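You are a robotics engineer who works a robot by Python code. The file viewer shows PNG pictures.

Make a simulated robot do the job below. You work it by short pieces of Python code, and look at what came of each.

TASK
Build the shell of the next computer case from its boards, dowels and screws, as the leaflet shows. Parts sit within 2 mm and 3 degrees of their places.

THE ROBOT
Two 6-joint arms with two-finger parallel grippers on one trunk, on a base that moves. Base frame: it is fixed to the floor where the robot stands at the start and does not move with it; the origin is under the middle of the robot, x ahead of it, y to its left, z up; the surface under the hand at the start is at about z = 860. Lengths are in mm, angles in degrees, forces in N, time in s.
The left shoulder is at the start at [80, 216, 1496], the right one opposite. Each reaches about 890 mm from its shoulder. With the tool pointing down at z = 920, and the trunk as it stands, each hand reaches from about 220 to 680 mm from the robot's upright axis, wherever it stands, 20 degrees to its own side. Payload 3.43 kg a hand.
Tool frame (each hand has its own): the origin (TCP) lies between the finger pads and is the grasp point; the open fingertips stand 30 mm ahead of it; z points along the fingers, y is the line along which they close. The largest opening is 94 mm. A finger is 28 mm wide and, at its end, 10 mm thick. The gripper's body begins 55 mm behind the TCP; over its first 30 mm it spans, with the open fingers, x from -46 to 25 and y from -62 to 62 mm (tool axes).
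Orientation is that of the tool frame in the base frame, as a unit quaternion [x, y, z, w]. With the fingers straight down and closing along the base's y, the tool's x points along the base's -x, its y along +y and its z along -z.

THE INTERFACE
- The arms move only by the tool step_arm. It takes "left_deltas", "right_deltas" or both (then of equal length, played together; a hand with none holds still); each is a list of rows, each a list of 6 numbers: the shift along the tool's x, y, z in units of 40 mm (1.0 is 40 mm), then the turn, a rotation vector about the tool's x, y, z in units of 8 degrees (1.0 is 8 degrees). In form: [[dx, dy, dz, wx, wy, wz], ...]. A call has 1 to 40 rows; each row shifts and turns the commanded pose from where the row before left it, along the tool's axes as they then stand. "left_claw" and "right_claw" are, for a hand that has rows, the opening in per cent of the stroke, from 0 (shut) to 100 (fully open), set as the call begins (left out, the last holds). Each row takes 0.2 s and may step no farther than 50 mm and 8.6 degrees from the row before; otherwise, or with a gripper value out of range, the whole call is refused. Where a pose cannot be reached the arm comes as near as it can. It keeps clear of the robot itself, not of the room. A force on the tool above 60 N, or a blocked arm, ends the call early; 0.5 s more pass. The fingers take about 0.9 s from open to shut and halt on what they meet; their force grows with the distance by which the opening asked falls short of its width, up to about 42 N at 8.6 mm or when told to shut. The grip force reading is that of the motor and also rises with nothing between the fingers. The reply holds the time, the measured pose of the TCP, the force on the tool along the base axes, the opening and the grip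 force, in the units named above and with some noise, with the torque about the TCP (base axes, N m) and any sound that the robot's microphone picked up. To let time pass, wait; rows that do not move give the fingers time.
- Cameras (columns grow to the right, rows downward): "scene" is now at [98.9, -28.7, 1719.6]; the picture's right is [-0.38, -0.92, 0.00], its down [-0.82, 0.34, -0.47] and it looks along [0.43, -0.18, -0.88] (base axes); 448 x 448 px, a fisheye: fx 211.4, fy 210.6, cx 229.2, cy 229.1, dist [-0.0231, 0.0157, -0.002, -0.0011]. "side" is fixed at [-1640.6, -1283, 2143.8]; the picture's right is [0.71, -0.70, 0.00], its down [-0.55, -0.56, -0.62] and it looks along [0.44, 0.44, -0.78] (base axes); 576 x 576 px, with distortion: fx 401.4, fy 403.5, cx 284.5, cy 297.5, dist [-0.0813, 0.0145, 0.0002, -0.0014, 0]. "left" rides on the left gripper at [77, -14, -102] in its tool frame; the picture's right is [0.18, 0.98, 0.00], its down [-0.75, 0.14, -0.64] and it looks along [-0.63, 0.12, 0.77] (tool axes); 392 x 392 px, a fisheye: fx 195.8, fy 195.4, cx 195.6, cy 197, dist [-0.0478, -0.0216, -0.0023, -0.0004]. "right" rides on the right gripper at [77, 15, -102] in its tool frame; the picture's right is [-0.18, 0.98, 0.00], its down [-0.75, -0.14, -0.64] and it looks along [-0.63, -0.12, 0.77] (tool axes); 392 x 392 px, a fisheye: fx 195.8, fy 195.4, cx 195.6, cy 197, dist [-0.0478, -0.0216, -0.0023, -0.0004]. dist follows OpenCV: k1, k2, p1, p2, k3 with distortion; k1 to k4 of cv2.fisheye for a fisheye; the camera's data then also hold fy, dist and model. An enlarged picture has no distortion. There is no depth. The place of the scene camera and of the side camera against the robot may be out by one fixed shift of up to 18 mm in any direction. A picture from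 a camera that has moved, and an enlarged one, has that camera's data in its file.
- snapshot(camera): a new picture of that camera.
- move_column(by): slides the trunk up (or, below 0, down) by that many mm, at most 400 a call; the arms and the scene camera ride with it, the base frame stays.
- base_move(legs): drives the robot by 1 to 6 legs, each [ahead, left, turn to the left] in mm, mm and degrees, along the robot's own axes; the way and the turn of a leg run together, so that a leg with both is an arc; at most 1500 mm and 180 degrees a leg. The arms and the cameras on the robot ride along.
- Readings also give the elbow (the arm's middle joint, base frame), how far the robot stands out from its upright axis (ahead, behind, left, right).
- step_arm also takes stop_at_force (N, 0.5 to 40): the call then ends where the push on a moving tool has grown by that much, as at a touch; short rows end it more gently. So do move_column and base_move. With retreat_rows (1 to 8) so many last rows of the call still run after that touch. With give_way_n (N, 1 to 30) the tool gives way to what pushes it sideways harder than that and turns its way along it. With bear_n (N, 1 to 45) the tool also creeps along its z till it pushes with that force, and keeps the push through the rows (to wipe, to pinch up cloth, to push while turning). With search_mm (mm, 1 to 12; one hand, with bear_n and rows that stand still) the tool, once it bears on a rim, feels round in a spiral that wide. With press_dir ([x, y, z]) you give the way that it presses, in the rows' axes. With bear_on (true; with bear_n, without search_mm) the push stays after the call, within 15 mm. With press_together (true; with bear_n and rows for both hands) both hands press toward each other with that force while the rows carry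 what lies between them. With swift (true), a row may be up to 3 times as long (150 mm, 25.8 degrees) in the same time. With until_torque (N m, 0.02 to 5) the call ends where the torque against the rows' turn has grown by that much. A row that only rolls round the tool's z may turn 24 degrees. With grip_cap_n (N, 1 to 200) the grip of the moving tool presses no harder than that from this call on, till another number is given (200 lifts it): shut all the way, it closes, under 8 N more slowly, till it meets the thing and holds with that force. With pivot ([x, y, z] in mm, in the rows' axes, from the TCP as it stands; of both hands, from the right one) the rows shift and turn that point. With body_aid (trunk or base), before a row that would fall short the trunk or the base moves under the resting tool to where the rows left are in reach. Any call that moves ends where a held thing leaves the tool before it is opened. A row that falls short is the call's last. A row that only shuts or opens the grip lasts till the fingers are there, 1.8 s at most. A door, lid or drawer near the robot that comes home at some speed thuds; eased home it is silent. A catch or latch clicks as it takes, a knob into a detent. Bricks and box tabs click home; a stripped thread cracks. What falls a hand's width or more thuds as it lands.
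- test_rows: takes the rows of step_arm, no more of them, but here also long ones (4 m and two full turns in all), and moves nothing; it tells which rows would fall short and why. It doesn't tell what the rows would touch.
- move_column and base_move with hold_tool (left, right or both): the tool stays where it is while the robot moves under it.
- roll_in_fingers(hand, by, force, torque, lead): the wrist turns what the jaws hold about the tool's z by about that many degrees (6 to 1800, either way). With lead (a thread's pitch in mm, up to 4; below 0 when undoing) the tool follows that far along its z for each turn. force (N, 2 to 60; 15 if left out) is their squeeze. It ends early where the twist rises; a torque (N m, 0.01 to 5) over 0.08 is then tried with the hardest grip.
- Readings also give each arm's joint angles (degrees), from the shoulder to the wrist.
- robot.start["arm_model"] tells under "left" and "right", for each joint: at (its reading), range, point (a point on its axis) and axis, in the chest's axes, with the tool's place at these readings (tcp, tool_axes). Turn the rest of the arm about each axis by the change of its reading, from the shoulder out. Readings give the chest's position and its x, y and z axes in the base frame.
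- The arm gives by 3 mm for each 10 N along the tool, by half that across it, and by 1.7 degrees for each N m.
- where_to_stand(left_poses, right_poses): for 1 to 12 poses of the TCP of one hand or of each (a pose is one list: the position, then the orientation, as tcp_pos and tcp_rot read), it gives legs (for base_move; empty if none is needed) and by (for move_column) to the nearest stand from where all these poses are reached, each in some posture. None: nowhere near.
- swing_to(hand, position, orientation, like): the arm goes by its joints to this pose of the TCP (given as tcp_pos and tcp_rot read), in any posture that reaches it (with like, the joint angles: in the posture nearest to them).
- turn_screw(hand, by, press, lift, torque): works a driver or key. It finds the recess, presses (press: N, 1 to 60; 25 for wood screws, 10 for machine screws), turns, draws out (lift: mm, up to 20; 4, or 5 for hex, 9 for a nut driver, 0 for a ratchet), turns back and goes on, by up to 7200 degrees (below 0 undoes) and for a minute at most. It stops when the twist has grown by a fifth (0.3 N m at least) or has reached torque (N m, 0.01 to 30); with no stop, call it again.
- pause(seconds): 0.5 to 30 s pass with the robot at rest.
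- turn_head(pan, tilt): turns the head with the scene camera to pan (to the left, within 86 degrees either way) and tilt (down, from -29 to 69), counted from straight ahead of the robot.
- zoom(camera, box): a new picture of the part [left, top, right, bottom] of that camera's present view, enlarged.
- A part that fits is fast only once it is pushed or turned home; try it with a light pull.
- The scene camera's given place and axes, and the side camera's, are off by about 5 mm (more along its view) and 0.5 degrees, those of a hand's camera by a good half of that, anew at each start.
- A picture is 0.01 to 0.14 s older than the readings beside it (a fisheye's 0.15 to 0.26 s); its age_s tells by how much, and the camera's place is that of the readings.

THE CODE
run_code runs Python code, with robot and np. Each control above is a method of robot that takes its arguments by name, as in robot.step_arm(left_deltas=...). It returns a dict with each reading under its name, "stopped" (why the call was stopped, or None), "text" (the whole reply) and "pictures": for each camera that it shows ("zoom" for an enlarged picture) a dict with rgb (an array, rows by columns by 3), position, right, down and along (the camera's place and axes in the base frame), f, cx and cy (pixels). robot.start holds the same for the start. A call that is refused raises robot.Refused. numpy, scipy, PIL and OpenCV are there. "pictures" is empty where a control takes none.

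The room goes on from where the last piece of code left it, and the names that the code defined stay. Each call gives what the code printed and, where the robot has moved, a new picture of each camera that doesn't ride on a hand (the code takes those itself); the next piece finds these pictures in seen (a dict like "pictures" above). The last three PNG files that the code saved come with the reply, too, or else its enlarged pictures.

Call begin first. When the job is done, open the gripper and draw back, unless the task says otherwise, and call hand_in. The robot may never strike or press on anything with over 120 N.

Request:
begin()

```text
The code runs in /workdir/runs/start0.
t: 0.0
left_tcp_pos: [497.6, -60.4, 1078.2]
left_tcp_rot: [-0.001, 1.0, 0.0, -0.001]
left_wrist_force: [-0.5, -0.4, 0.0]
left_wrist_torque: [0.0, -0.01, 0.02]
left_width: 94.0
left_grasp_force: 0.1
left_joint angles: [-33.5, 26.6, 0.0, 87.3, 0.0, -113.8, 33.5]
left_elbow: [240.7, 106.9, 1188.2]
right_tcp_pos: [281.8, -405.0, 998.3]
right_tcp_rot: [0.0, 1.0, 0.0, 0.001]
right_wrist_force: [0.2, 1.0, 0.6]
right_wrist_torque: [0.0, -0.04, 0.01]
right_width: 94.0
right_grasp_force: 0.1
right_joint angles: [43.2, -11.4, 0.0, 121.0, 0.0, -109.6, -43.1]
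right_elbow: [53.7, -191.0, 1136.3]
trunk travel left (down, up): [-827.0, 13.0]
robot x, y, heading: [-1.6, 1.0, 0.0]
stands out: [551.0, 333.0, 312.0, 467.0]
chest position: [0.5, -0.9, 1495.0]
chest axes: [[1.0, 0.0, -0.0002], [0.0, 1.0, 0.0001], [0.0002, -0.0001, 1.0]]
head pan, tilt: [-22.6, 62.1]
at 0 s; pictures: scene, side
```

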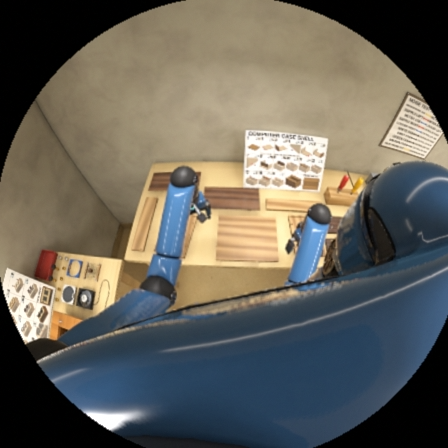

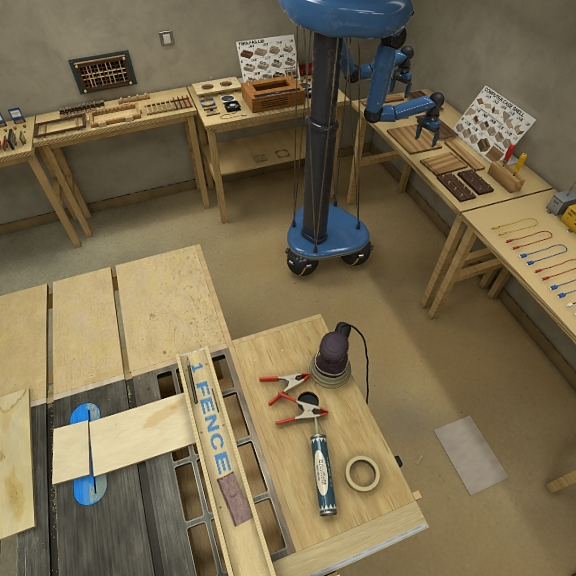

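```python
r=robot.zoom(camera="scene", box=[238,118,334,202])
print(r['text'])
p=r['pictures']['zoom']; print(p['rgb'].shape, {k:v for k,v in p.items() if k!='rgb'})
r=robot.zoom(camera="scene", box=[120,130,380,290])
r=robot.zoom(camera="side", box=[380,70,560,230])
print(robot.start.keys())
print(robot.start['arm_model'])
```

```text
3.71 times; it has an f, cx and cy of its own
(448, 448, 3) {'position': array([  98.9,  -28.7, 1719.6]), 'right': array([-0.3842, -0.9232,  0.    ]), 'down': array([-0.8159,  0.3396, -0.468 ]), 'along': array([ 0.4321, -0.1798, -0.8837]), 'f': 784.5, 'cx': -32.9, 'cy': 530.5, 'age_s': 0.247}
dict_keys(['stopped', 'text', 't', 'left_tcp_pos', 'left_tcp_rot', 'left_wrist_force', 'left_wrist_torque', 'left_width', 'left_grasp_force', 'left_joint angles', 'left_elbow', 'right_tcp_pos', 'right_tcp_rot', 'right_wrist_force', 'right_wrist_torque', 'right_width', 'right_grasp_force', 'right_joint angles', 'right_elbow', 'trunk travel left (down, up)', 'robot x, y, heading', 'stands out', 'chest position', 'chest axes', 'head pan, tilt', 'pictures', 'arm_model'])
{'left': {'at': [-33.48, 26.56, 0.0, 87.27, 0.0, -113.84, 33.48], 'range': [[-107.0, 107.0], [-66.0, 124.0], [0.0, 0.0], [2.0, 147.0], [-164.0, 164.0], [-115.0, 115.0], [-172.0, 172.0]], 'point': [[79.7, 215.8, 102.1], [79.7, 215.8, 0.2], [120.3, 188.9, -97.0], [242.6, 108.1, -307.4], [332.6, 48.5, -300.2], [497.3, -60.4, -212.8], [497.4, -60.4, -282.8]], 'axis': [[-0.0002, 0.0001, 1.0], [-0.5516, -0.8341, 0.0], [0.0, 0.0, 0.0], [-0.5516, -0.8341, 0.0], [-0.7629, 0.5045, -0.4043], [-0.5516, -0.8341, -0.0001], [-0.0002, 0.0, 1.0]], 'slides': [False, False, False, False, False, False, False], 'tcp': [497.4, -60.4, -417.8], 'tool_axes': [[-1.0, 0.0, -0.0002], [0.0, 1.0, 0.0], [0.0002, 0.0,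 -1.0]]}, 'right': {'at': [43.19, -11.37, 0.0, 121.03, 0.04, -109.62, -43.14], 'range': [[-107.0, 107.0], [-66.0, 124.0], [0.0, 0.0], [2.0, 147.0], [-164.0, 164.0], [-115.0, 115.0], [-172.0, 172.0]], 'point': [[79.7, -215.5, 102.1], [79.7, -215.5, 0.2], [64.1, -200.8, -106.4], [54.2, -191.5, -362.4], [133.0, -265.5, -363.0], [281.2, -404.7, -290.3], [281.3, -404.7, -360.3]], 'axis': [[0.0002, -0.0001, -1.0], [-0.6844, -0.7291, -0.0001], [0.0, 0.0, 0.0], [-0.6844, -0.7291, -0.0001], [0.6865, -0.6445, 0.3367], [-0.6843, -0.7292, -0.0008], [0.0013, -0.0001, -1.0]], 'slides': [False, False, False, False, False, False, False], 'tcp': [281.5, -404.7, -495.3], 'tool_axes': [[-1.0, 0.0006, -0.0013], [0.0006, 1.0, -0.0001], [0.0013, -0.0001, -1.0]]}}
at 0 s; pictures: 002_zoom.png, 003_zoom.png, 004_zoom.png
```

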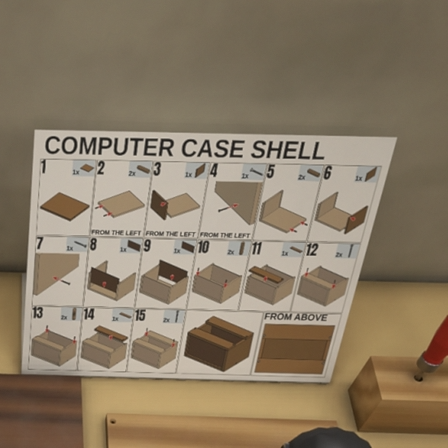

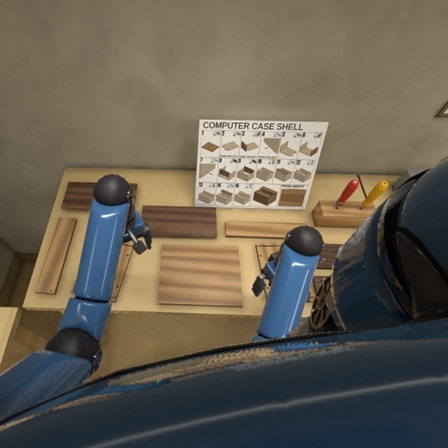

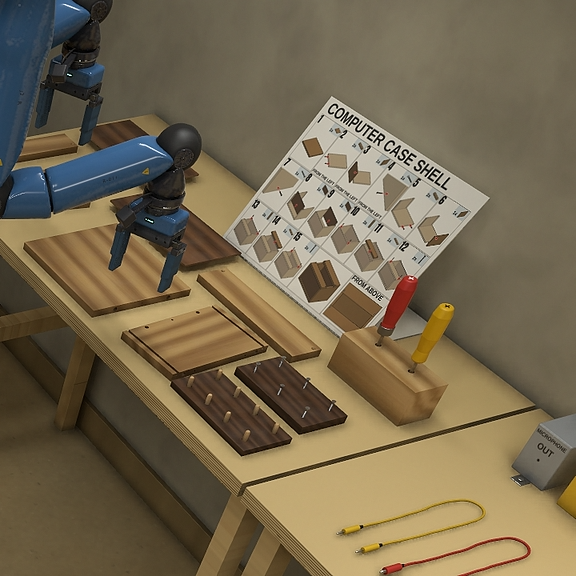

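```python
from PIL import Image
import cv2
def save(p,name,scale=1):
    im=Image.fromarray(p['rgb'] if isinstance(p,dict) else p)
    if scale!=1: im=im.resize((int(im.width*scale),int(im.height*scale)),Image.LANCZOS)
    im.save(name)
r=robot.zoom(camera="scene", box=[240,130,300,190]); save(r['pictures']['zoom'],'a.png',2); print(r['text'])
r=robot.snapshot(camera='left'); save(r['pictures']['left'],'l.png',2); print(r['text']); print({k:v for k,v in r['pictures']['left'].items() if k!='rgb'})
r=robot.snapshot(camera='right'); save(r['pictures']['right'],'r.png',2)
```

```text
6.11 times; it has an f, cx and cy of its own
taken
{'position': array([ 419.8,  -75.7, 1179.4]), 'right': array([-1.853e-01,  9.827e-01,  1.000e-04]), 'down': array([0.7535, 0.1421, 0.6419]), 'along': array([ 0.6308,  0.119 , -0.7668]), 'f': 195.8, 'cx': 195.6, 'cy': 197.0, 'fy': 195.4, 'dist': array([-0.0478, -0.0216, -0.0023, -0.0004]), 'model': 'fisheye', 'age_s': 0.205}
at 0 s; pictures: a.png, l.png, r.png
```

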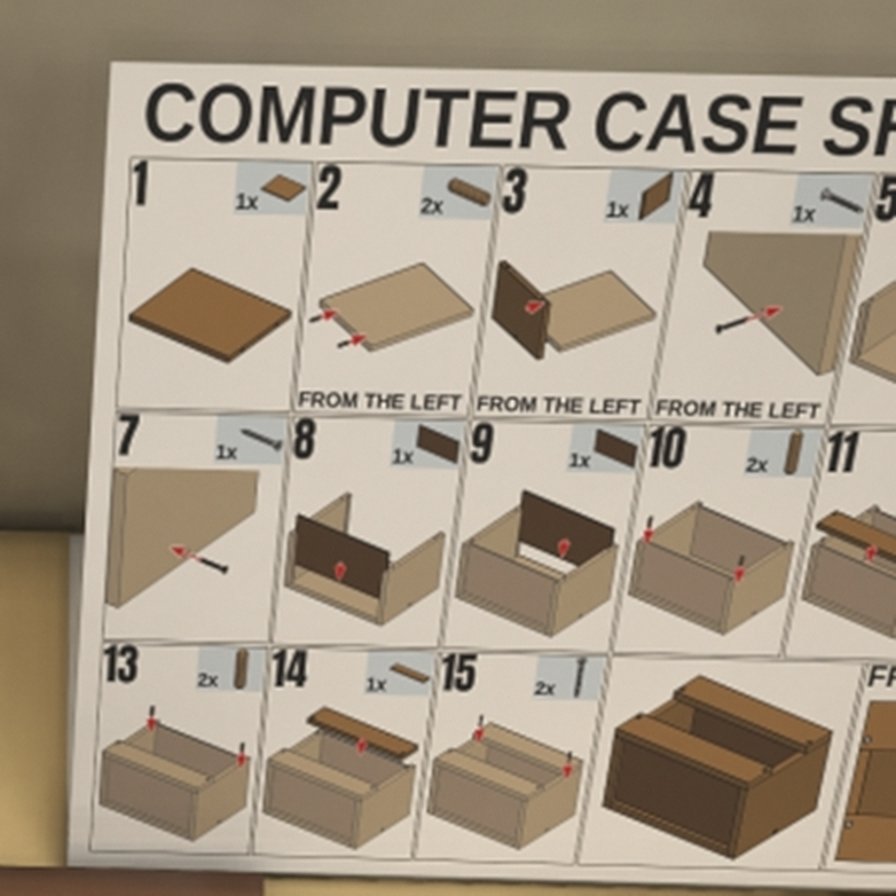

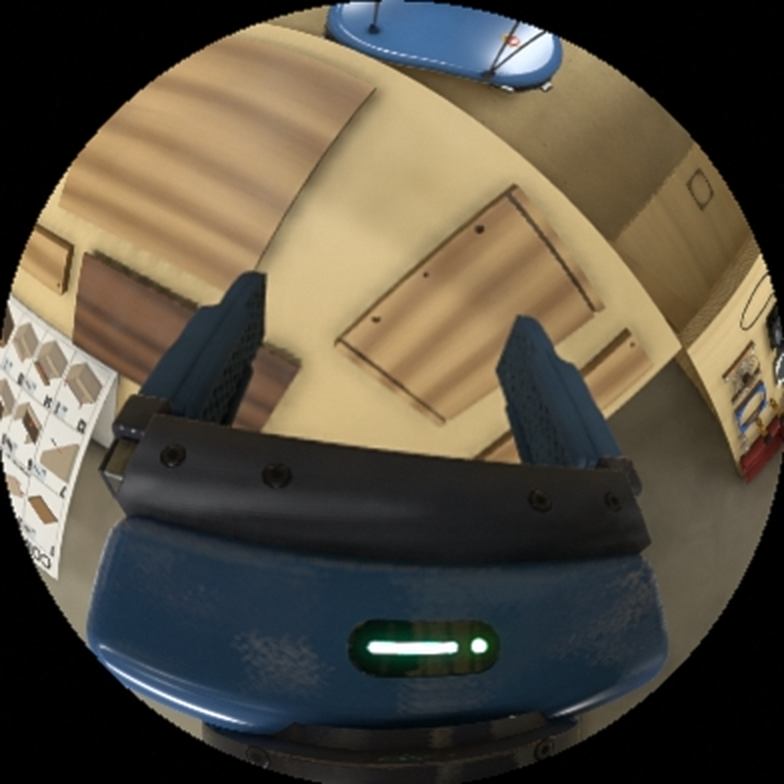

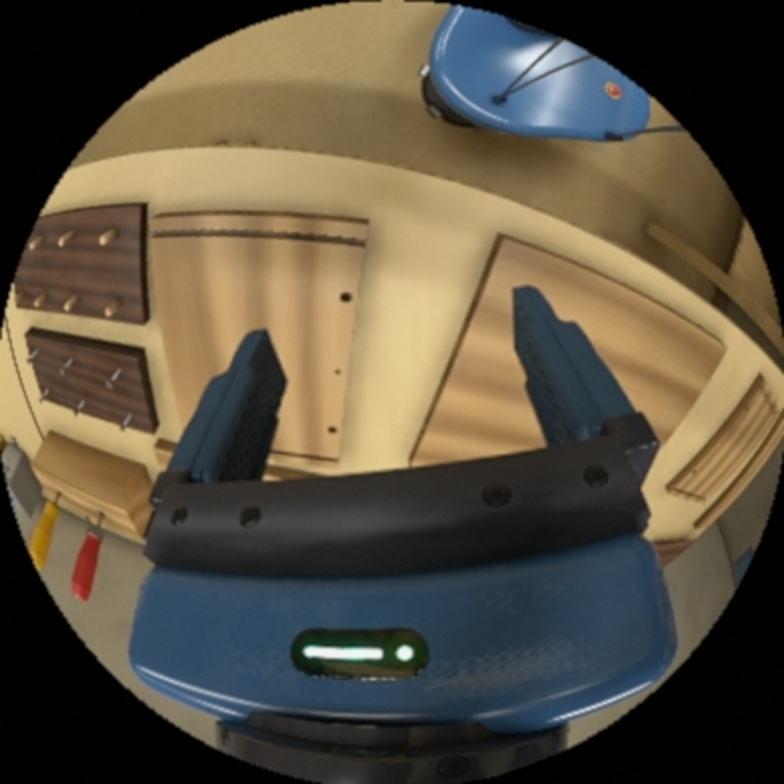

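```python
r=robot.zoom(camera="scene", box=[272,136,332,196]); save(r['pictures']['zoom'],'a.png',2)
r=robot.zoom(camera="scene", box=[378,88,448,158]); save(r['pictures']['zoom'],'b.png',2)
r=robot.zoom(camera="side", box=[440,80,536,176]); save(r['pictures']['zoom'],'c.png',1.7)
```

```text
at 0 s; pictures: a.png, b.png, c.png
```

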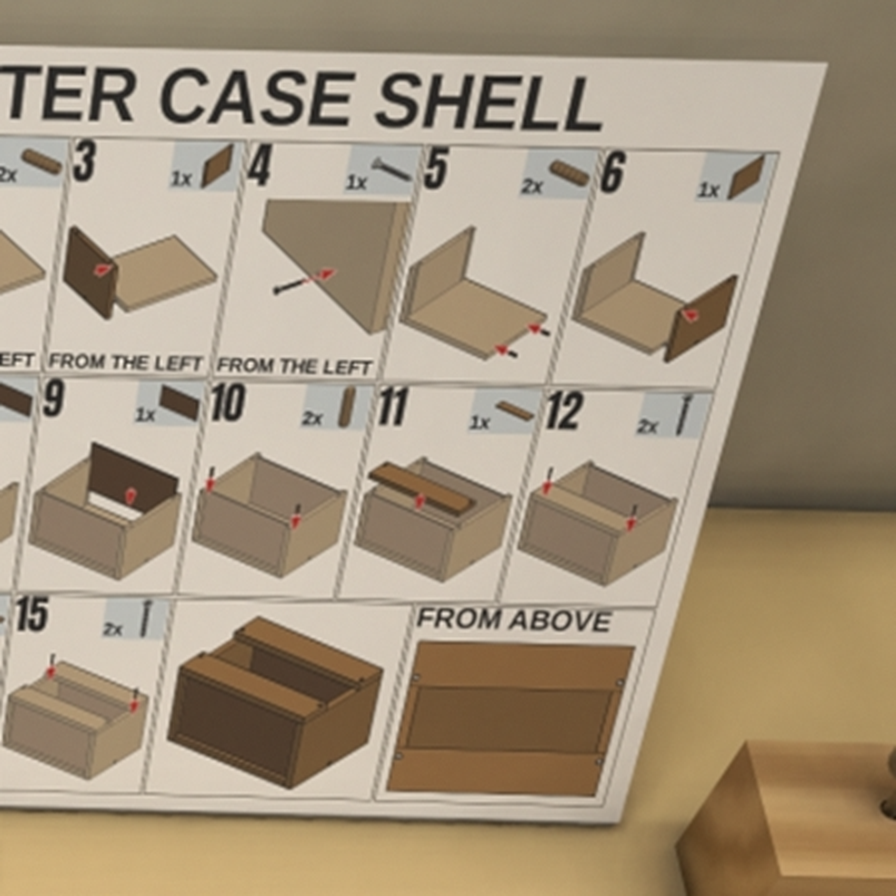

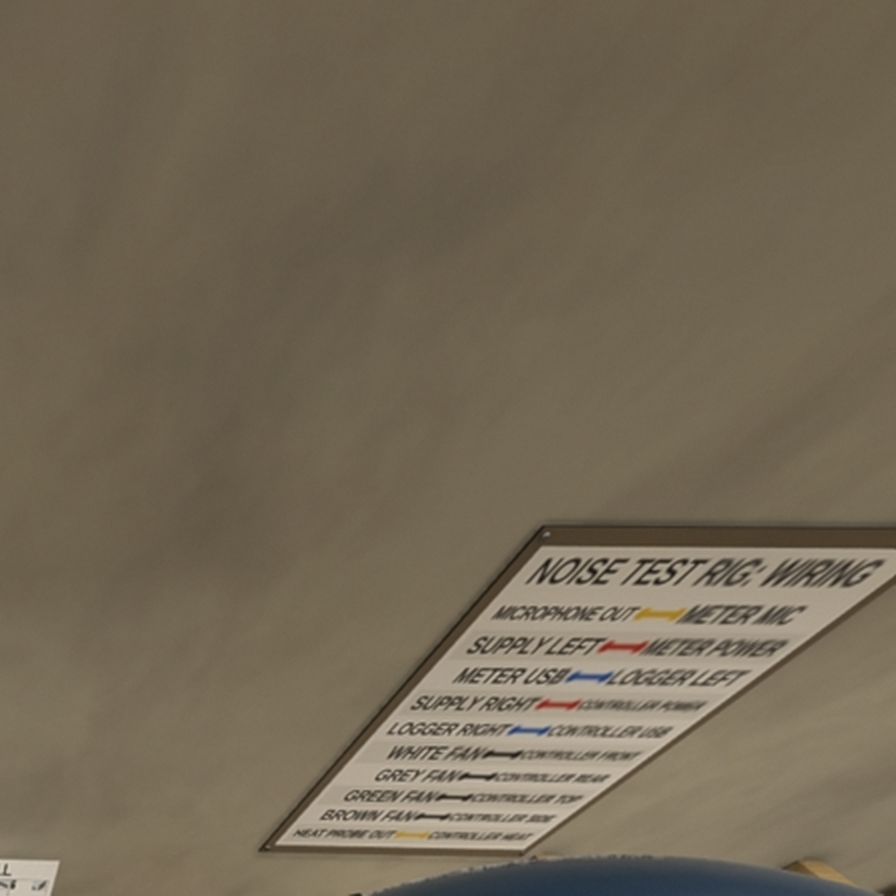

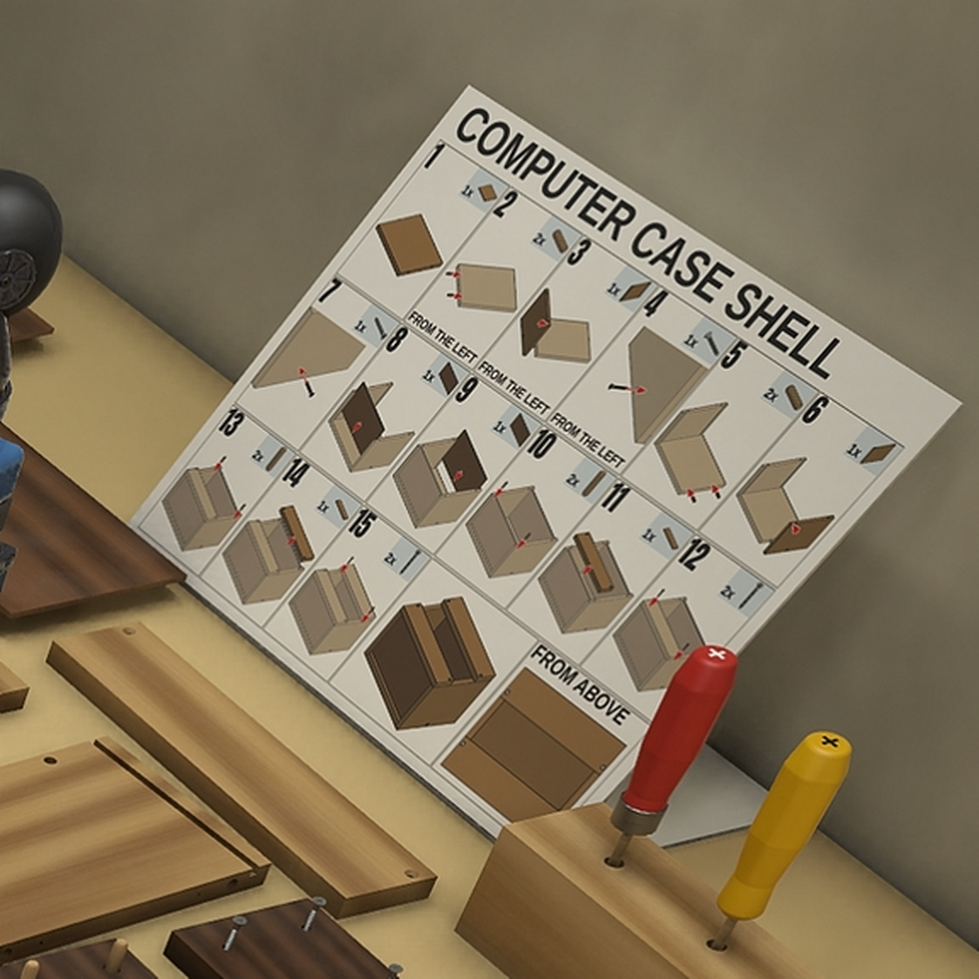

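```python
import time, os
print(os.getcwd())
lib = r'''
import numpy as np, cv2
from PIL import Image, ImageDraw
from scipy.spatial.transform import Rotation as Rot, Slerp
np.set_printoptions(precision=2, suppress=True, linewidth=160)
def A(*a): return np.array(a,float)
def unit(v):
    v=np.array(v,float); return v/np.linalg.norm(v)
def save(p,name,scale=1):
    im=Image.fromarray(p['rgb'] if isinstance(p,dict) else p)
    if scale!=1: im=im.resize((int(im.width*scale),int(im.height*scale)),Image.LANCZOS)
    im.save(name)
def camR(p): return np.array([p['right'],p['down'],p['along']],float).T
def proj(p,P):
    P=np.atleast_2d(np.array(P,float)); Q=(P-p['position'])@camR(p)
    fx=p['f']; fy=p.get('fy',fx); d=p.get('dist')
    if d is None:
        z=np.where(Q[:,2]>1e-6,Q[:,2],1e-6); x=Q[:,0]/z; y=Q[:,1]/z
    elif p.get('model')=='fisheye':
        r=np.hypot(Q[:,0],Q[:,1])+1e-12; th=np.arctan2(r,Q[:,2])
        td=th*(1+d[0]*th**2+d[1]*th**4+d[2]*th**6+d[3]*th**8); x=Q[:,0]/r*td; y=Q[:,1]/r*td
    else:
        x=Q[:,0]/Q[:,2]; y=Q[:,1]/Q[:,2]; r2=x*x+y*y; k=1+d[0]*r2+d[1]*r2*r2+d[4]*r2**3
        x,y=x*k+2*d[2]*x*y+d[3]*(r2+2*x*x), y*k+d[2]*(r2+2*y*y)+2*d[3]*x*y
    return np.stack([fx*x+p['cx'],fy*y+p['cy']],1)
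def ray(p,uv):
    fx=p['f']; fy=p.get('fy',fx); d=p.get('dist')
    x=(uv[0]-p['cx'])/fx; y=(uv[1]-p['cy'])/fy
    if d is None: v=A(x,y,1)
    elif p.get('model')=='fisheye':
        td=np.hypot(x,y)+1e-12; th=td
        for i in range(30): th=td/(1+d[0]*th**2+d[1]*th**4+d[2]*th**6+d[3]*th**8)
        v=A(x/td*np.sin(th),y/td*np.sin(th),np.cos(th))
    else:
        u=cv2.undistortPoints(np.array([[[x,y]]]),np.eye(3),np.array(d))[0,0]; v=A(u[0],u[1],1)
    return unit(camR(p)@v)
def hit(p,uv,z=None,n=None,o=None):
    d=ray(p,uv); c=np.array(p['position'],float)
    if z is not None: n=A(0,0,1); o=A(0,0,z)
    return c+d*((o-c)@n)/(d@n)
def tri(obs):
    M=np.zeros((3,3)); b=np.zeros(3); L=[]
    for p,uv in obs:
        d=ray(p,uv); c=np.array(p['position'],float); Pm=np.eye(3)-np.outer(d,d); M+=Pm; b+=Pm@c; L.append((Pm,c))
    X=np.linalg.solve(M,b); return X,np.array([np.linalg.norm(Pm@(X-c)) for Pm,c in L])
def planeview(p,o,ex,ey,w,h,s):
    # picture of the plane: pixel (u,v) is o+ex*u/s+ey*v/s
    u,v=np.meshgrid(np.arange(int(w*s))/s,np.arange(int(h*s))/s)
    P=np.array(o,float)+u.reshape(-1,1)*np.array(ex,float)+v.reshape(-1,1)*np.array(ey,float)
    uv=proj(p,P).astype(np.float32).reshape(u.shape+(2,))
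    return cv2.remap(p['rgb'],uv[...,0],uv[...,1],cv2.INTER_CUBIC)
def ortho(p,z,x0,x1,y0,y1,s,grid=50):
    # up = +x, left = +y
    im=planeview(p,A(x1,y1,z),A(0,-1,0),A(-1,0,0),y1-y0,x1-x0,s)
    im=Image.fromarray(im); d=ImageDraw.Draw(im)
    if grid:
        for x in np.arange(np.ceil(x0/grid)*grid,x1,grid):
            v=(x1-x)*s; d.line([(0,v),(8,v)],fill=(0,255,255)); d.text((10,v-5),'%d'%x,fill=(0,255,255))
            for y in np.arange(np.ceil(y0/grid)*grid,y1,grid):
                u=(y1-y)*s; d.line([(u-3,v),(u+3,v)],fill=(0,255,255)); d.line([(u,v-3),(u,v+3)],fill=(0,255,255))
        for y in np.arange(np.ceil(y0/grid)*grid,y1,grid):
            u=(y1-y)*s; d.text((u-10,2),'%d'%y,fill=(0,255,255))
    return np.array(im)
'''
open('lib1.py','w').write(lib); exec(lib)
r=robot.zoom(camera="scene", box=[120,130,380,290]); p=r['pictures']['zoom']
save(ortho(p,872,0,900,-800,400,0.9,100),'a.png')
r=robot.zoom(camera="side", box=[360,70,560,230]); p=r['pictures']['zoom']
save(ortho(p,872,0,900,-800,400,0.9,100),'b.png')
```

```text
/workdir/runs/start0
at 0 s; pictures: a.png, b.png
```

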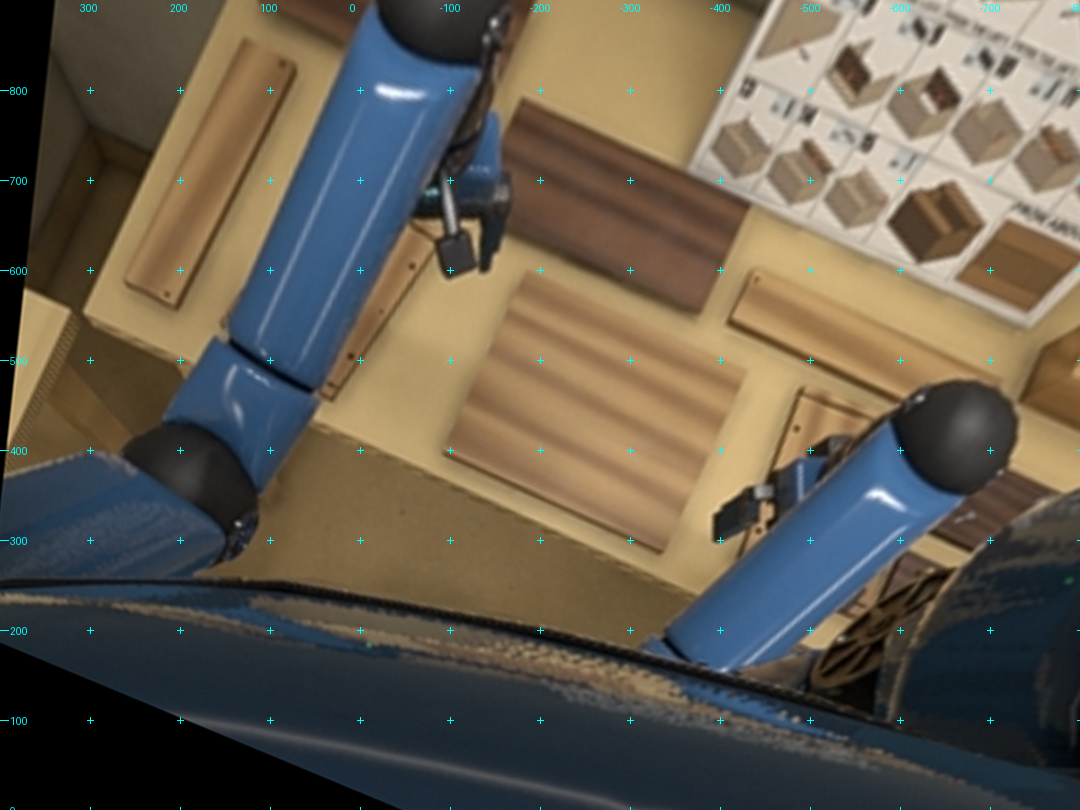

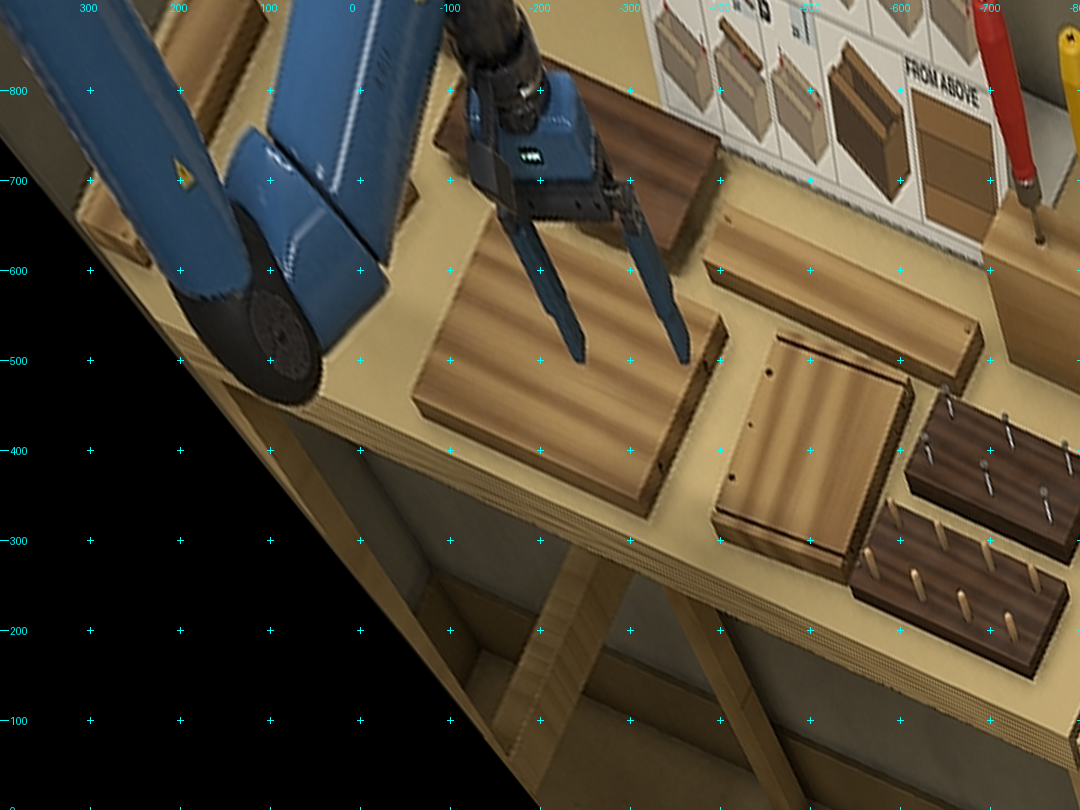

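```python
lib2 = r'''
import time
WA=-24.4
RW=Rot.from_euler('z',WA,degrees=True).as_matrix()   # W -> base
def toW(v): return RW.T@np.array(v,float)
def toB(v): return RW@np.array(v,float)
def Rx(a): return Rot.from_euler('x',a,degrees=True).as_matrix()
def Ry(a): return Rot.from_euler('y',a,degrees=True).as_matrix()
def Rz(a): return Rot.from_euler('z',a,degrees=True).as_matrix()
def Rv(v): return Rot.from_rotvec(np.radians(np.array(v,float))).as_matrix()
def rv(R): return np.degrees(Rot.from_matrix(R).as_rotvec())
DOWN=np.diag([-1.,1,-1])
S={}
def upd(r):
    if 'left_tcp_pos' in r:
        S.update({k:v for k,v in r.items() if k!='pictures'})
    return r
def pose(h): return toW(S[h+'_tcp_pos']), RW.T@Rot.from_quat(S[h+'_tcp_rot']).as_matrix()
def force(h): return toW(S[h+'_wrist_force'])
def torque(h): return toW(S[h+'_wrist_torque'])
def quatB(R): return [float(x) for x in Rot.from_matrix(RW@R).as_quat()]
def poseB(P,R): return [float(x) for x in toB(P)]+quatB(R)
def extra(r):
    keys=('t:','left_','right_','trunk travel','robot x','stands out','chest ','head pan')
    return ' | '.join(l for l in r['text'].split('\n') if l.strip() and not l.startswith(keys))
def show(h=None):
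    for k in ([h] if h else ['left','right']):
        P,R=pose(k)
        print(k,'P',P.round(1),'x',np.array2string(R[:,0],precision=3),'z',np.array2string(R[:,2],precision=3),'F',force(k).round(1),'T',torque(k).round(2),'w',S[k+'_width'],'g',S[k+'_grasp_force'],'q',np.round(S[k+'_joint angles']).astype(int)[[0,1,3,4,5,6]])
def picW(p):
    q=dict(p)
    for k in ('position','right','down','along'): q[k]=toW(p[k])
    return q
def mkrows(P0,R0,P1,R1,step=30,ang=6,n=None):
    P0=np.array(P0,float);P1=np.array(P1,float)
    w=rv(R0.T@R1)
    if n is None: n=max(1,int(np.ceil(max(np.linalg.norm(P1-P0)/step,np.linalg.norm(w)/ang)-1e-9)))
    rows=[]
    for i in range(n):
        Rk=R0@Rv(w*i/n)
        rows.append([float(x) for x in np.r_[Rk.T@(P1-P0)/n/40,w/n/8]])
    return rows
Z6=[0.]*6
def step(h,rows,claw=None,quiet=False,**kw):
    a={h+'_deltas':rows}
    if claw is not None: a[h+'_claw']=float(claw)
    r=upd(robot.step_arm(**a,**kw))
    e=extra(r)
    if (r['stopped'] or e) and not quiet: print('  [',r['stopped'],'|',e,']')
    return r
def test(h,P,R,frm=None):
    P0,R0=pose(h); rows=[]
    for Pw,Rw in (frm or [])+[(P,R)]:
        rows+=mkrows(P0,R0,Pw,Rw,step=100,ang=20); P0,R0=np.array(Pw,float),Rw
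    return robot.test_rows(**{h+'_deltas':rows})['text']
def move(h,P=None,R=None,claw=None,sp=30,ang=6,fix=0,**kw):
    P0,R0=pose(h)
    P=P0 if P is None else np.array(P,float); R=R0 if R is None else R
    rows=mkrows(P0,R0,P,R,sp,ang)
    for i in range(0,len(rows),40):
        r=step(h,rows[i:i+40],claw,**kw)
        if r['stopped']: return r
    for i in range(fix):
        P0,R0=pose(h)
        if np.linalg.norm(P-P0)<0.3 and np.linalg.norm(rv(R0.T@R))<0.15: break
        if np.linalg.norm(P-P0)>8: break
        r=step(h,mkrows(P0,R0,P,R)+[Z6])
    P0,R0=pose(h)
    if np.linalg.norm(P-P0)>2.5 or np.linalg.norm(rv(R0.T@R))>1.2: print('  off target',h,(P0-P).round(1),rv(R0@R.T).round(1))
    return r
def rel(h,d,sp=30,n=None,claw=None,**kw):
    P0,R0=pose(h); return step(h,mkrows(P0,R0,P0+np.array(d,float),R0,sp,n=n),claw,**kw)
def grip(h,mm,n=1,**kw): return step(h,[Z6]*n,claw=min(100,max(0,mm/0.94)),**kw)
def wait(s=0.5): return upd(robot.pause(seconds=s))
def snap(c): return picW(robot.snapshot(camera=c)['pictures'][c])
def zoom(c,box): return picW(robot.zoom(camera=c,box=[float(b) for b in box])['pictures']['zoom'])
'''
open('lib2.py','w').write(lib2); exec(lib2)
upd(robot.start)
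t=time.time()
for i in range(4):
    r=wait(); print(r['left_tcp_pos'],r['left_tcp_rot'],r['left_wrist_force'],r['robot x, y, heading'])
print(time.time()-t)
print(r['text'])
r=upd(robot.base_move(legs=[[0,0,-24.4]])); print(r['text']); show(); print(time.time()-t)
```

```text
[497.6, -60.3, 1078.1] [-0.001, 1.0, 0.0, -0.001] [-0.6, 1.1, -0.2] [-1.6, 1.0, 0.0]
[497.6, -60.4, 1078.2] [-0.001, 1.0, 0.0, -0.001] [0.1, 0.3, 0.0] [-1.6, 1.0, 0.0]
[497.7, -60.4, 1078.2] [-0.001, 1.0, 0.0, -0.001] [0.8, 0.6, 0.1] [-1.6, 1.0, 0.0]
[497.6, -60.4, 1078.2] [-0.001, 1.0, 0.0, -0.001] [-0.4, -0.2, 0.3] [-1.6, 1.0, 0.0]
3.078901529312134
t: 2.0
left_tcp_pos: [497.6, -60.4, 1078.2]
left_tcp_rot: [-0.001, 1.0, 0.0, -0.001]
left_wrist_force: [-0.4, -0.2, 0.3]
left_mean force: [-0.23, 0.22, -0.25]
left_wrist_torque: [-0.01, -0.02, 0.0]
left_width: 94.0
left_grasp_force: 0.1
left_joint angles: [-33.5, 26.6, 0.0, 87.3, 0.0, -113.8, 33.5]
left_elbow: [240.7, 106.9, 1188.2]
right_tcp_pos: [281.7, -405.0, 998.3]
right_tcp_rot: [0.0, 1.0, 0.0, 0.001]
right_wrist_force: [0.4, -0.4, -0.1]
right_mean force: [-0.21, 0.0, 0.32]
right_wrist_torque: [-0.01, 0.0, -0.02]
right_width: 94.0
right_grasp_force: 0.0
right_joint angles: [43.2, -11.4, 0.0, 121.0, 0.0, -109.6, -43.1]
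right_elbow: [53.7, -191.0, 1136.3]
trunk travel left (down, up): [-827.0, 13.0]
robot x, y, heading: [-1.6, 1.0, 0.0]
stands out: [551.0, 333.0, 312.0, 467.0]
chest position: [0.5, -0.9, 1495.0]
chest axes: [[1.0, 0.0, -0.0002], [0.0, 1.0, 0.0001], [0.0002, -0.0001, 1.0]]
head pan, tilt: [-22.6, 62.1]
t: 3.9
left_tcp_pos: [429.6, -260.0, 1076.3]
left_tcp_rot: [0.211, 0.977, 0.0, 0.001]
left_wrist_force: [0.7, 0.5, 0.5]
left_wrist_torque: [-0.01, -0.01, -0.03]
left_width: 94.0
left_grasp_force: 0.0
left_joint angles: [-33.5, 26.6, 0.0, 87.3, 0.0, -113.8, 33.5]
left_elbow: [266.8, -4.0, 1188.6]
right_tcp_pos: [90.5, -484.6, 1000.2]
right_tcp_rot: [0.211, 0.977, 0.0, 0.0]
right_wrist_force: [0.7, -0.6, 0.4]
right_wrist_torque: [0.01, 0.0, 0.0]
right_width: 94.0
right_grasp_force: 0.0
right_joint angles: [43.2, -11.4, 0.0, 121.0, 0.1, -109.6, -43.1]
right_elbow: [-32.0, -194.4, 1132.0]
trunk travel left (down, up): [-827.0, 13.0]
robot x, y, heading: [-2.5, 1.4, -24.1]
stands out: [552.0, 381.0, 365.0, 466.0]
chest position: [0.2, -0.6, 1495.9]
chest axes: [[0.9111, -0.4123, -0.0004], [0.4123, 0.9111, -0.0006], [0.0006, 0.0003, 1.0]]
head pan, tilt: [-22.6, 62.1]
left P [ 498.6  -59.3 1076.3] x [-1.    -0.    -0.002] z [ 0.002  0.    -1.   ] F [0.4 0.7 0.5] T [-0.   -0.01 -0.03] w 94.0 g 0.0 q [ -34   27   87    0 -114   34]
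right P [ 282.6 -403.9 1000.2] x [-1. -0.  0.] z [ 0.  0. -1.] F [ 0.9 -0.3  0.4] T [0.01 0.   0.  ] w 94.0 g 0.0 q [  43  -11  121    0 -110  -43]
5.398081064224243
at 4 s; pictures: scene, side
```

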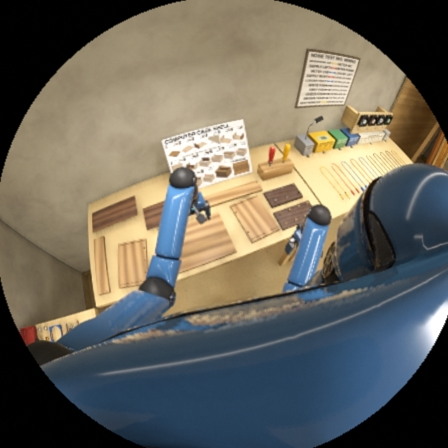

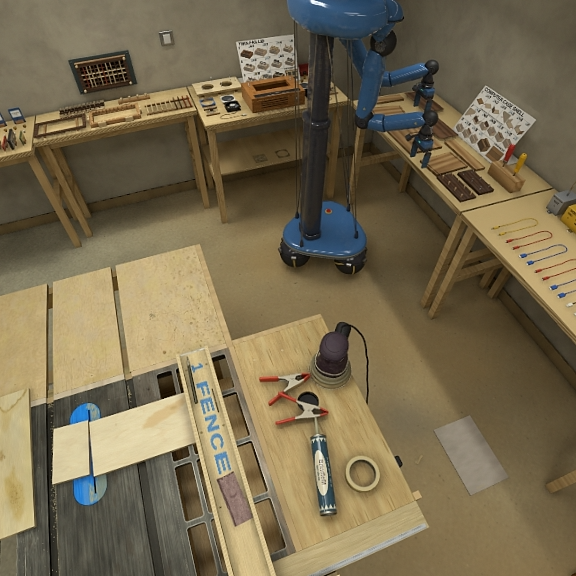

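```python
lib3 = r'''
from scipy.optimize import least_squares
AM=robot.start['arm_model']
JI=[0,1,3,4,5,6]
def chest():
    return toW(S['chest position']), RW.T@np.array(S['chest axes']).T
def fk(h,q,ch=None,pts=False):
    m=AM[h]; R=np.eye(3); t=np.zeros(3); PP=[]
    for k,j in enumerate(JI):
        a=unit(m['axis'][j]); p=np.array(m['point'][j]); PP.append(R@p+t)
        Rj=Rot.from_rotvec(a*np.radians(q[k]-m['at'][j])).as_matrix()
        t=t+R@(p-Rj@p); R=R@Rj
    c,C=ch if ch is not None else chest()
    P=c+C@(R@np.array(m['tcp'])+t); RR=C@R@np.array(m['tool_axes']).T
    if pts: return P,RR,[c+C@x for x in PP]
    return P,RR
def qnow(h): return np.array(S[h+'_joint angles'])[JI]
def lims(h): return np.array(AM[h]['range'])[JI]
def ik(h,P,R,q0=None,ch=None):
    L=lims(h); q0=qnow(h) if q0 is None else np.array(q0,float)
    q0=np.clip(q0,L[:,0]+.01,L[:,1]-.01)
    def f(q):
        p,r=fk(h,q,ch); return np.r_[p-P,3*rv(r@R.T)]
    s=least_squares(f,q0,bounds=(L[:,0],L[:,1]),max_nfev=60)
    return s.x,np.linalg.norm(s.fun)
def ikall(h,P,R,ch=None):
    L=lims(h); out=[]
    sg=1 if h=='left' else -1
    for q4,q5 in ((0,-60),(0,60),(90,60),(-90,60),(90,-60),(-90,-60),(150,60),(-150,60),(150,-60),(-150,-60)):
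        for q6 in (-100,100):
            q,e=ik(h,np.array(P,float),R,[0,10,90,q4,q5,q6],ch)
            if e<1 and not any(np.abs(q-o).max()<3 for o in out): out.append(q)
    return out
def margin(h,q):
    L=lims(h); return np.minimum(q-L[:,0],L[:,1]-q).min()
def q7(q): return [float(x) for x in (q[0],q[1],0,q[2],q[3],q[4],q[5])]
def swing(h,P,R,like=None):
    kw={} if like is None else {'like':q7(like)}
    r=upd(robot.swing_to(hand=h,position=[float(x) for x in toB(P)],orientation=quatB(R),**kw))
    if r['stopped'] or extra(r): print('  [',r['stopped'],extra(r),']')
    return r
def robotW():
    x,y,hd=S['robot x, y, heading']; p=toW([x,y,0]); return p[0],p[1],hd-WA
'''
open('lib3.py','w').write(lib3); exec(lib3)
for h in ('left','right'):
    P,R=fk(h,qnow(h)); print(P-pose(h)[0], rv(R@pose(h)[1].T))
move('left',[400,250,1100],DOWN); 
r=upd(robot.turn_head(pan=0,tilt=50)); show()
p=zoom('scene',[90,130,370,330]); 
save(ortho(p,875,300,1000,-700,500,0.95,100),'a.png')
```

```text
[-0.59 -1.74  2.15] [-0.12  0.03  0.03]
[-0.59 -0.97  0.22] [ 0.03 -0.06 -0.04]
  [ None | left hand out of reach, approached as far as the arm can: row 1 (row 1: joint 5 at its end (1 is at the shoulder); short by 11.0 mm and 0.0 degrees) | left joints allow a turn about the tool's z of: [200.0, -140.0] ]
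  off target left [  93.1 -290.4  -21.9] [ 0.  -0.1  0. ]
left P [ 493.2  -40.8 1078.2] x [-1.    -0.    -0.002] z [ 0.002  0.    -1.   ] F [ 0.4  1.1 -0.6] T [0.   0.02 0.01] w 94.0 g 0.0 q [ -32   24   91    0 -115   32]
right P [ 283.4 -403.9 1000.5] x [-1. -0.  0.] z [ 0.  0. -1.] F [ 0.6 -0.5 -0.5] T [0.01 0.   0.  ] w 94.0 g 0.1 q [  43  -11  121    0 -110  -43]
at 6 s; pictures: scene, side, a.png
```

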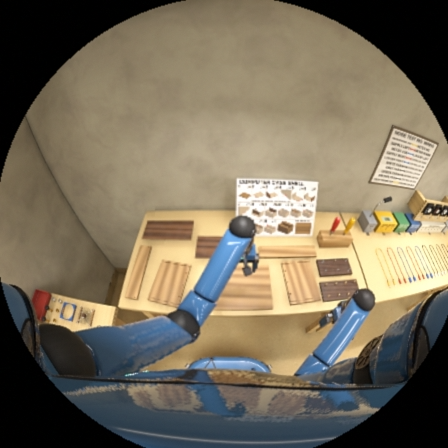

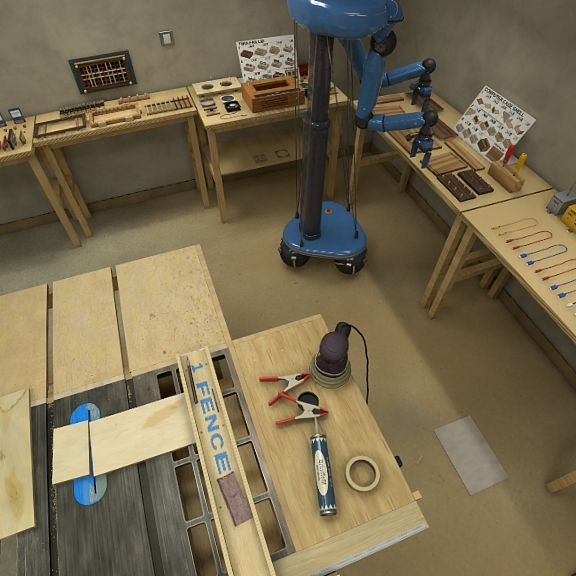

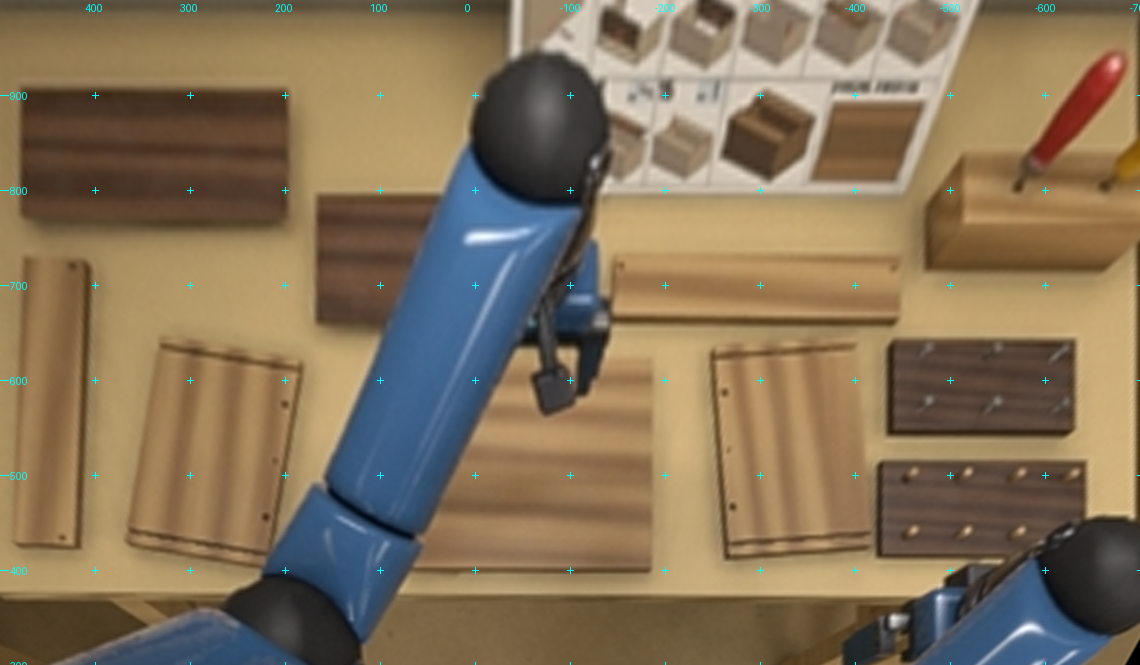

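```python
lib4 = r'''
def look(h,P,size,p=None):
    p=p or snap(h); P=np.array(P,float)
    R=camR(p); v=unit(P-p['position']); a=unit(np.cross(R[:,1],v)); b=np.cross(v,a)
    uv=proj(p,[P+size/2*a,P-size/2*a,P+size/2*b,P-size/2*b]); c=proj(p,P)[0]
    s=np.abs(uv-c).max(); N=p['rgb'].shape[0]
    s=min(s,N/2-1); c=np.clip(c,s,N-s)
    return zoom(h,[c[0]-s,c[1]-s,c[0]+s,c[1]+s])
def tile(ims,cols=2,scale=1):
    ims=[i['rgb'] if isinstance(i,dict) else i for i in ims]
    H=max(i.shape[0] for i in ims); W=max(i.shape[1] for i in ims)
    rows=(len(ims)+cols-1)//cols; out=np.zeros((rows*H,cols*W,3),np.uint8)
    for k,i in enumerate(ims): out[(k//cols)*H:(k//cols)*H+i.shape[0],(k%cols)*W:(k%cols)*W+i.shape[1]]=i
    if scale!=1: out=cv2.resize(out,None,fx=scale,fy=scale,interpolation=cv2.INTER_CUBIC)
    return out
'''
open('lib4.py','w').write(lib4); exec(lib4)
for z in (880,920,960,1000,1050,1100,1150,1200,1250,1300,1350):
    ok=[x for x in range(200,820,20) if ik('left',A(x,216,z),DOWN,[0,30,60,0,-90,0])[1]<1]
    print(z,ok[:1],ok[-1:])
move('right',[470,-404,1010],DOWN); move('right',[590,-380,1030],DOWN); show('right')
p=snap('right'); save(p,'a.png',2)
z1=look('right',[520,-330,876],260,p); save(z1,'b.png',2); print({k:v for k,v in z1.items() if k!='rgb'})
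z2=look('right',[520,-530,876],260,p); save(z2,'c.png',2)
```

```text
880 [200] [620]
920 [200] [640]
960 [200] [660]
1000 [200] [680]
1050 [200] [720]
1100 [600] [720]
1150 [660] [740]
1200 [700] [740]
1250 [720] [760]
1300 [740] [760]
1350 [760] [760]
  [ None | right joints allow a turn about the tool's z of: [190.0, -140.0] ]
  [ None | right joints allow a turn about the tool's z of: [190.0, -150.0] ]
right P [ 590.1 -380.2 1029.4] x [-1. -0.  0.] z [ 0.  0. -1.] F [-0.8  0.6  0.1] T [-0.02  0.02  0.  ] w 94.0 g 0.2 q [  18   31   72    0 -102  -18]
{'position': array([ 513.45, -365.98, 1131.6 ]), 'right': array([0.18, 0.98, 0.  ]), 'down': array([ 0.75, -0.14,  0.64]), 'along': array([ 0.63, -0.12, -0.77]), 'f': 91.4, 'cx': 195.8, 'cy': 195.8, 'age_s': 0.219}
at 9 s; pictures: scene, side, a.png, b.png, c.png
```

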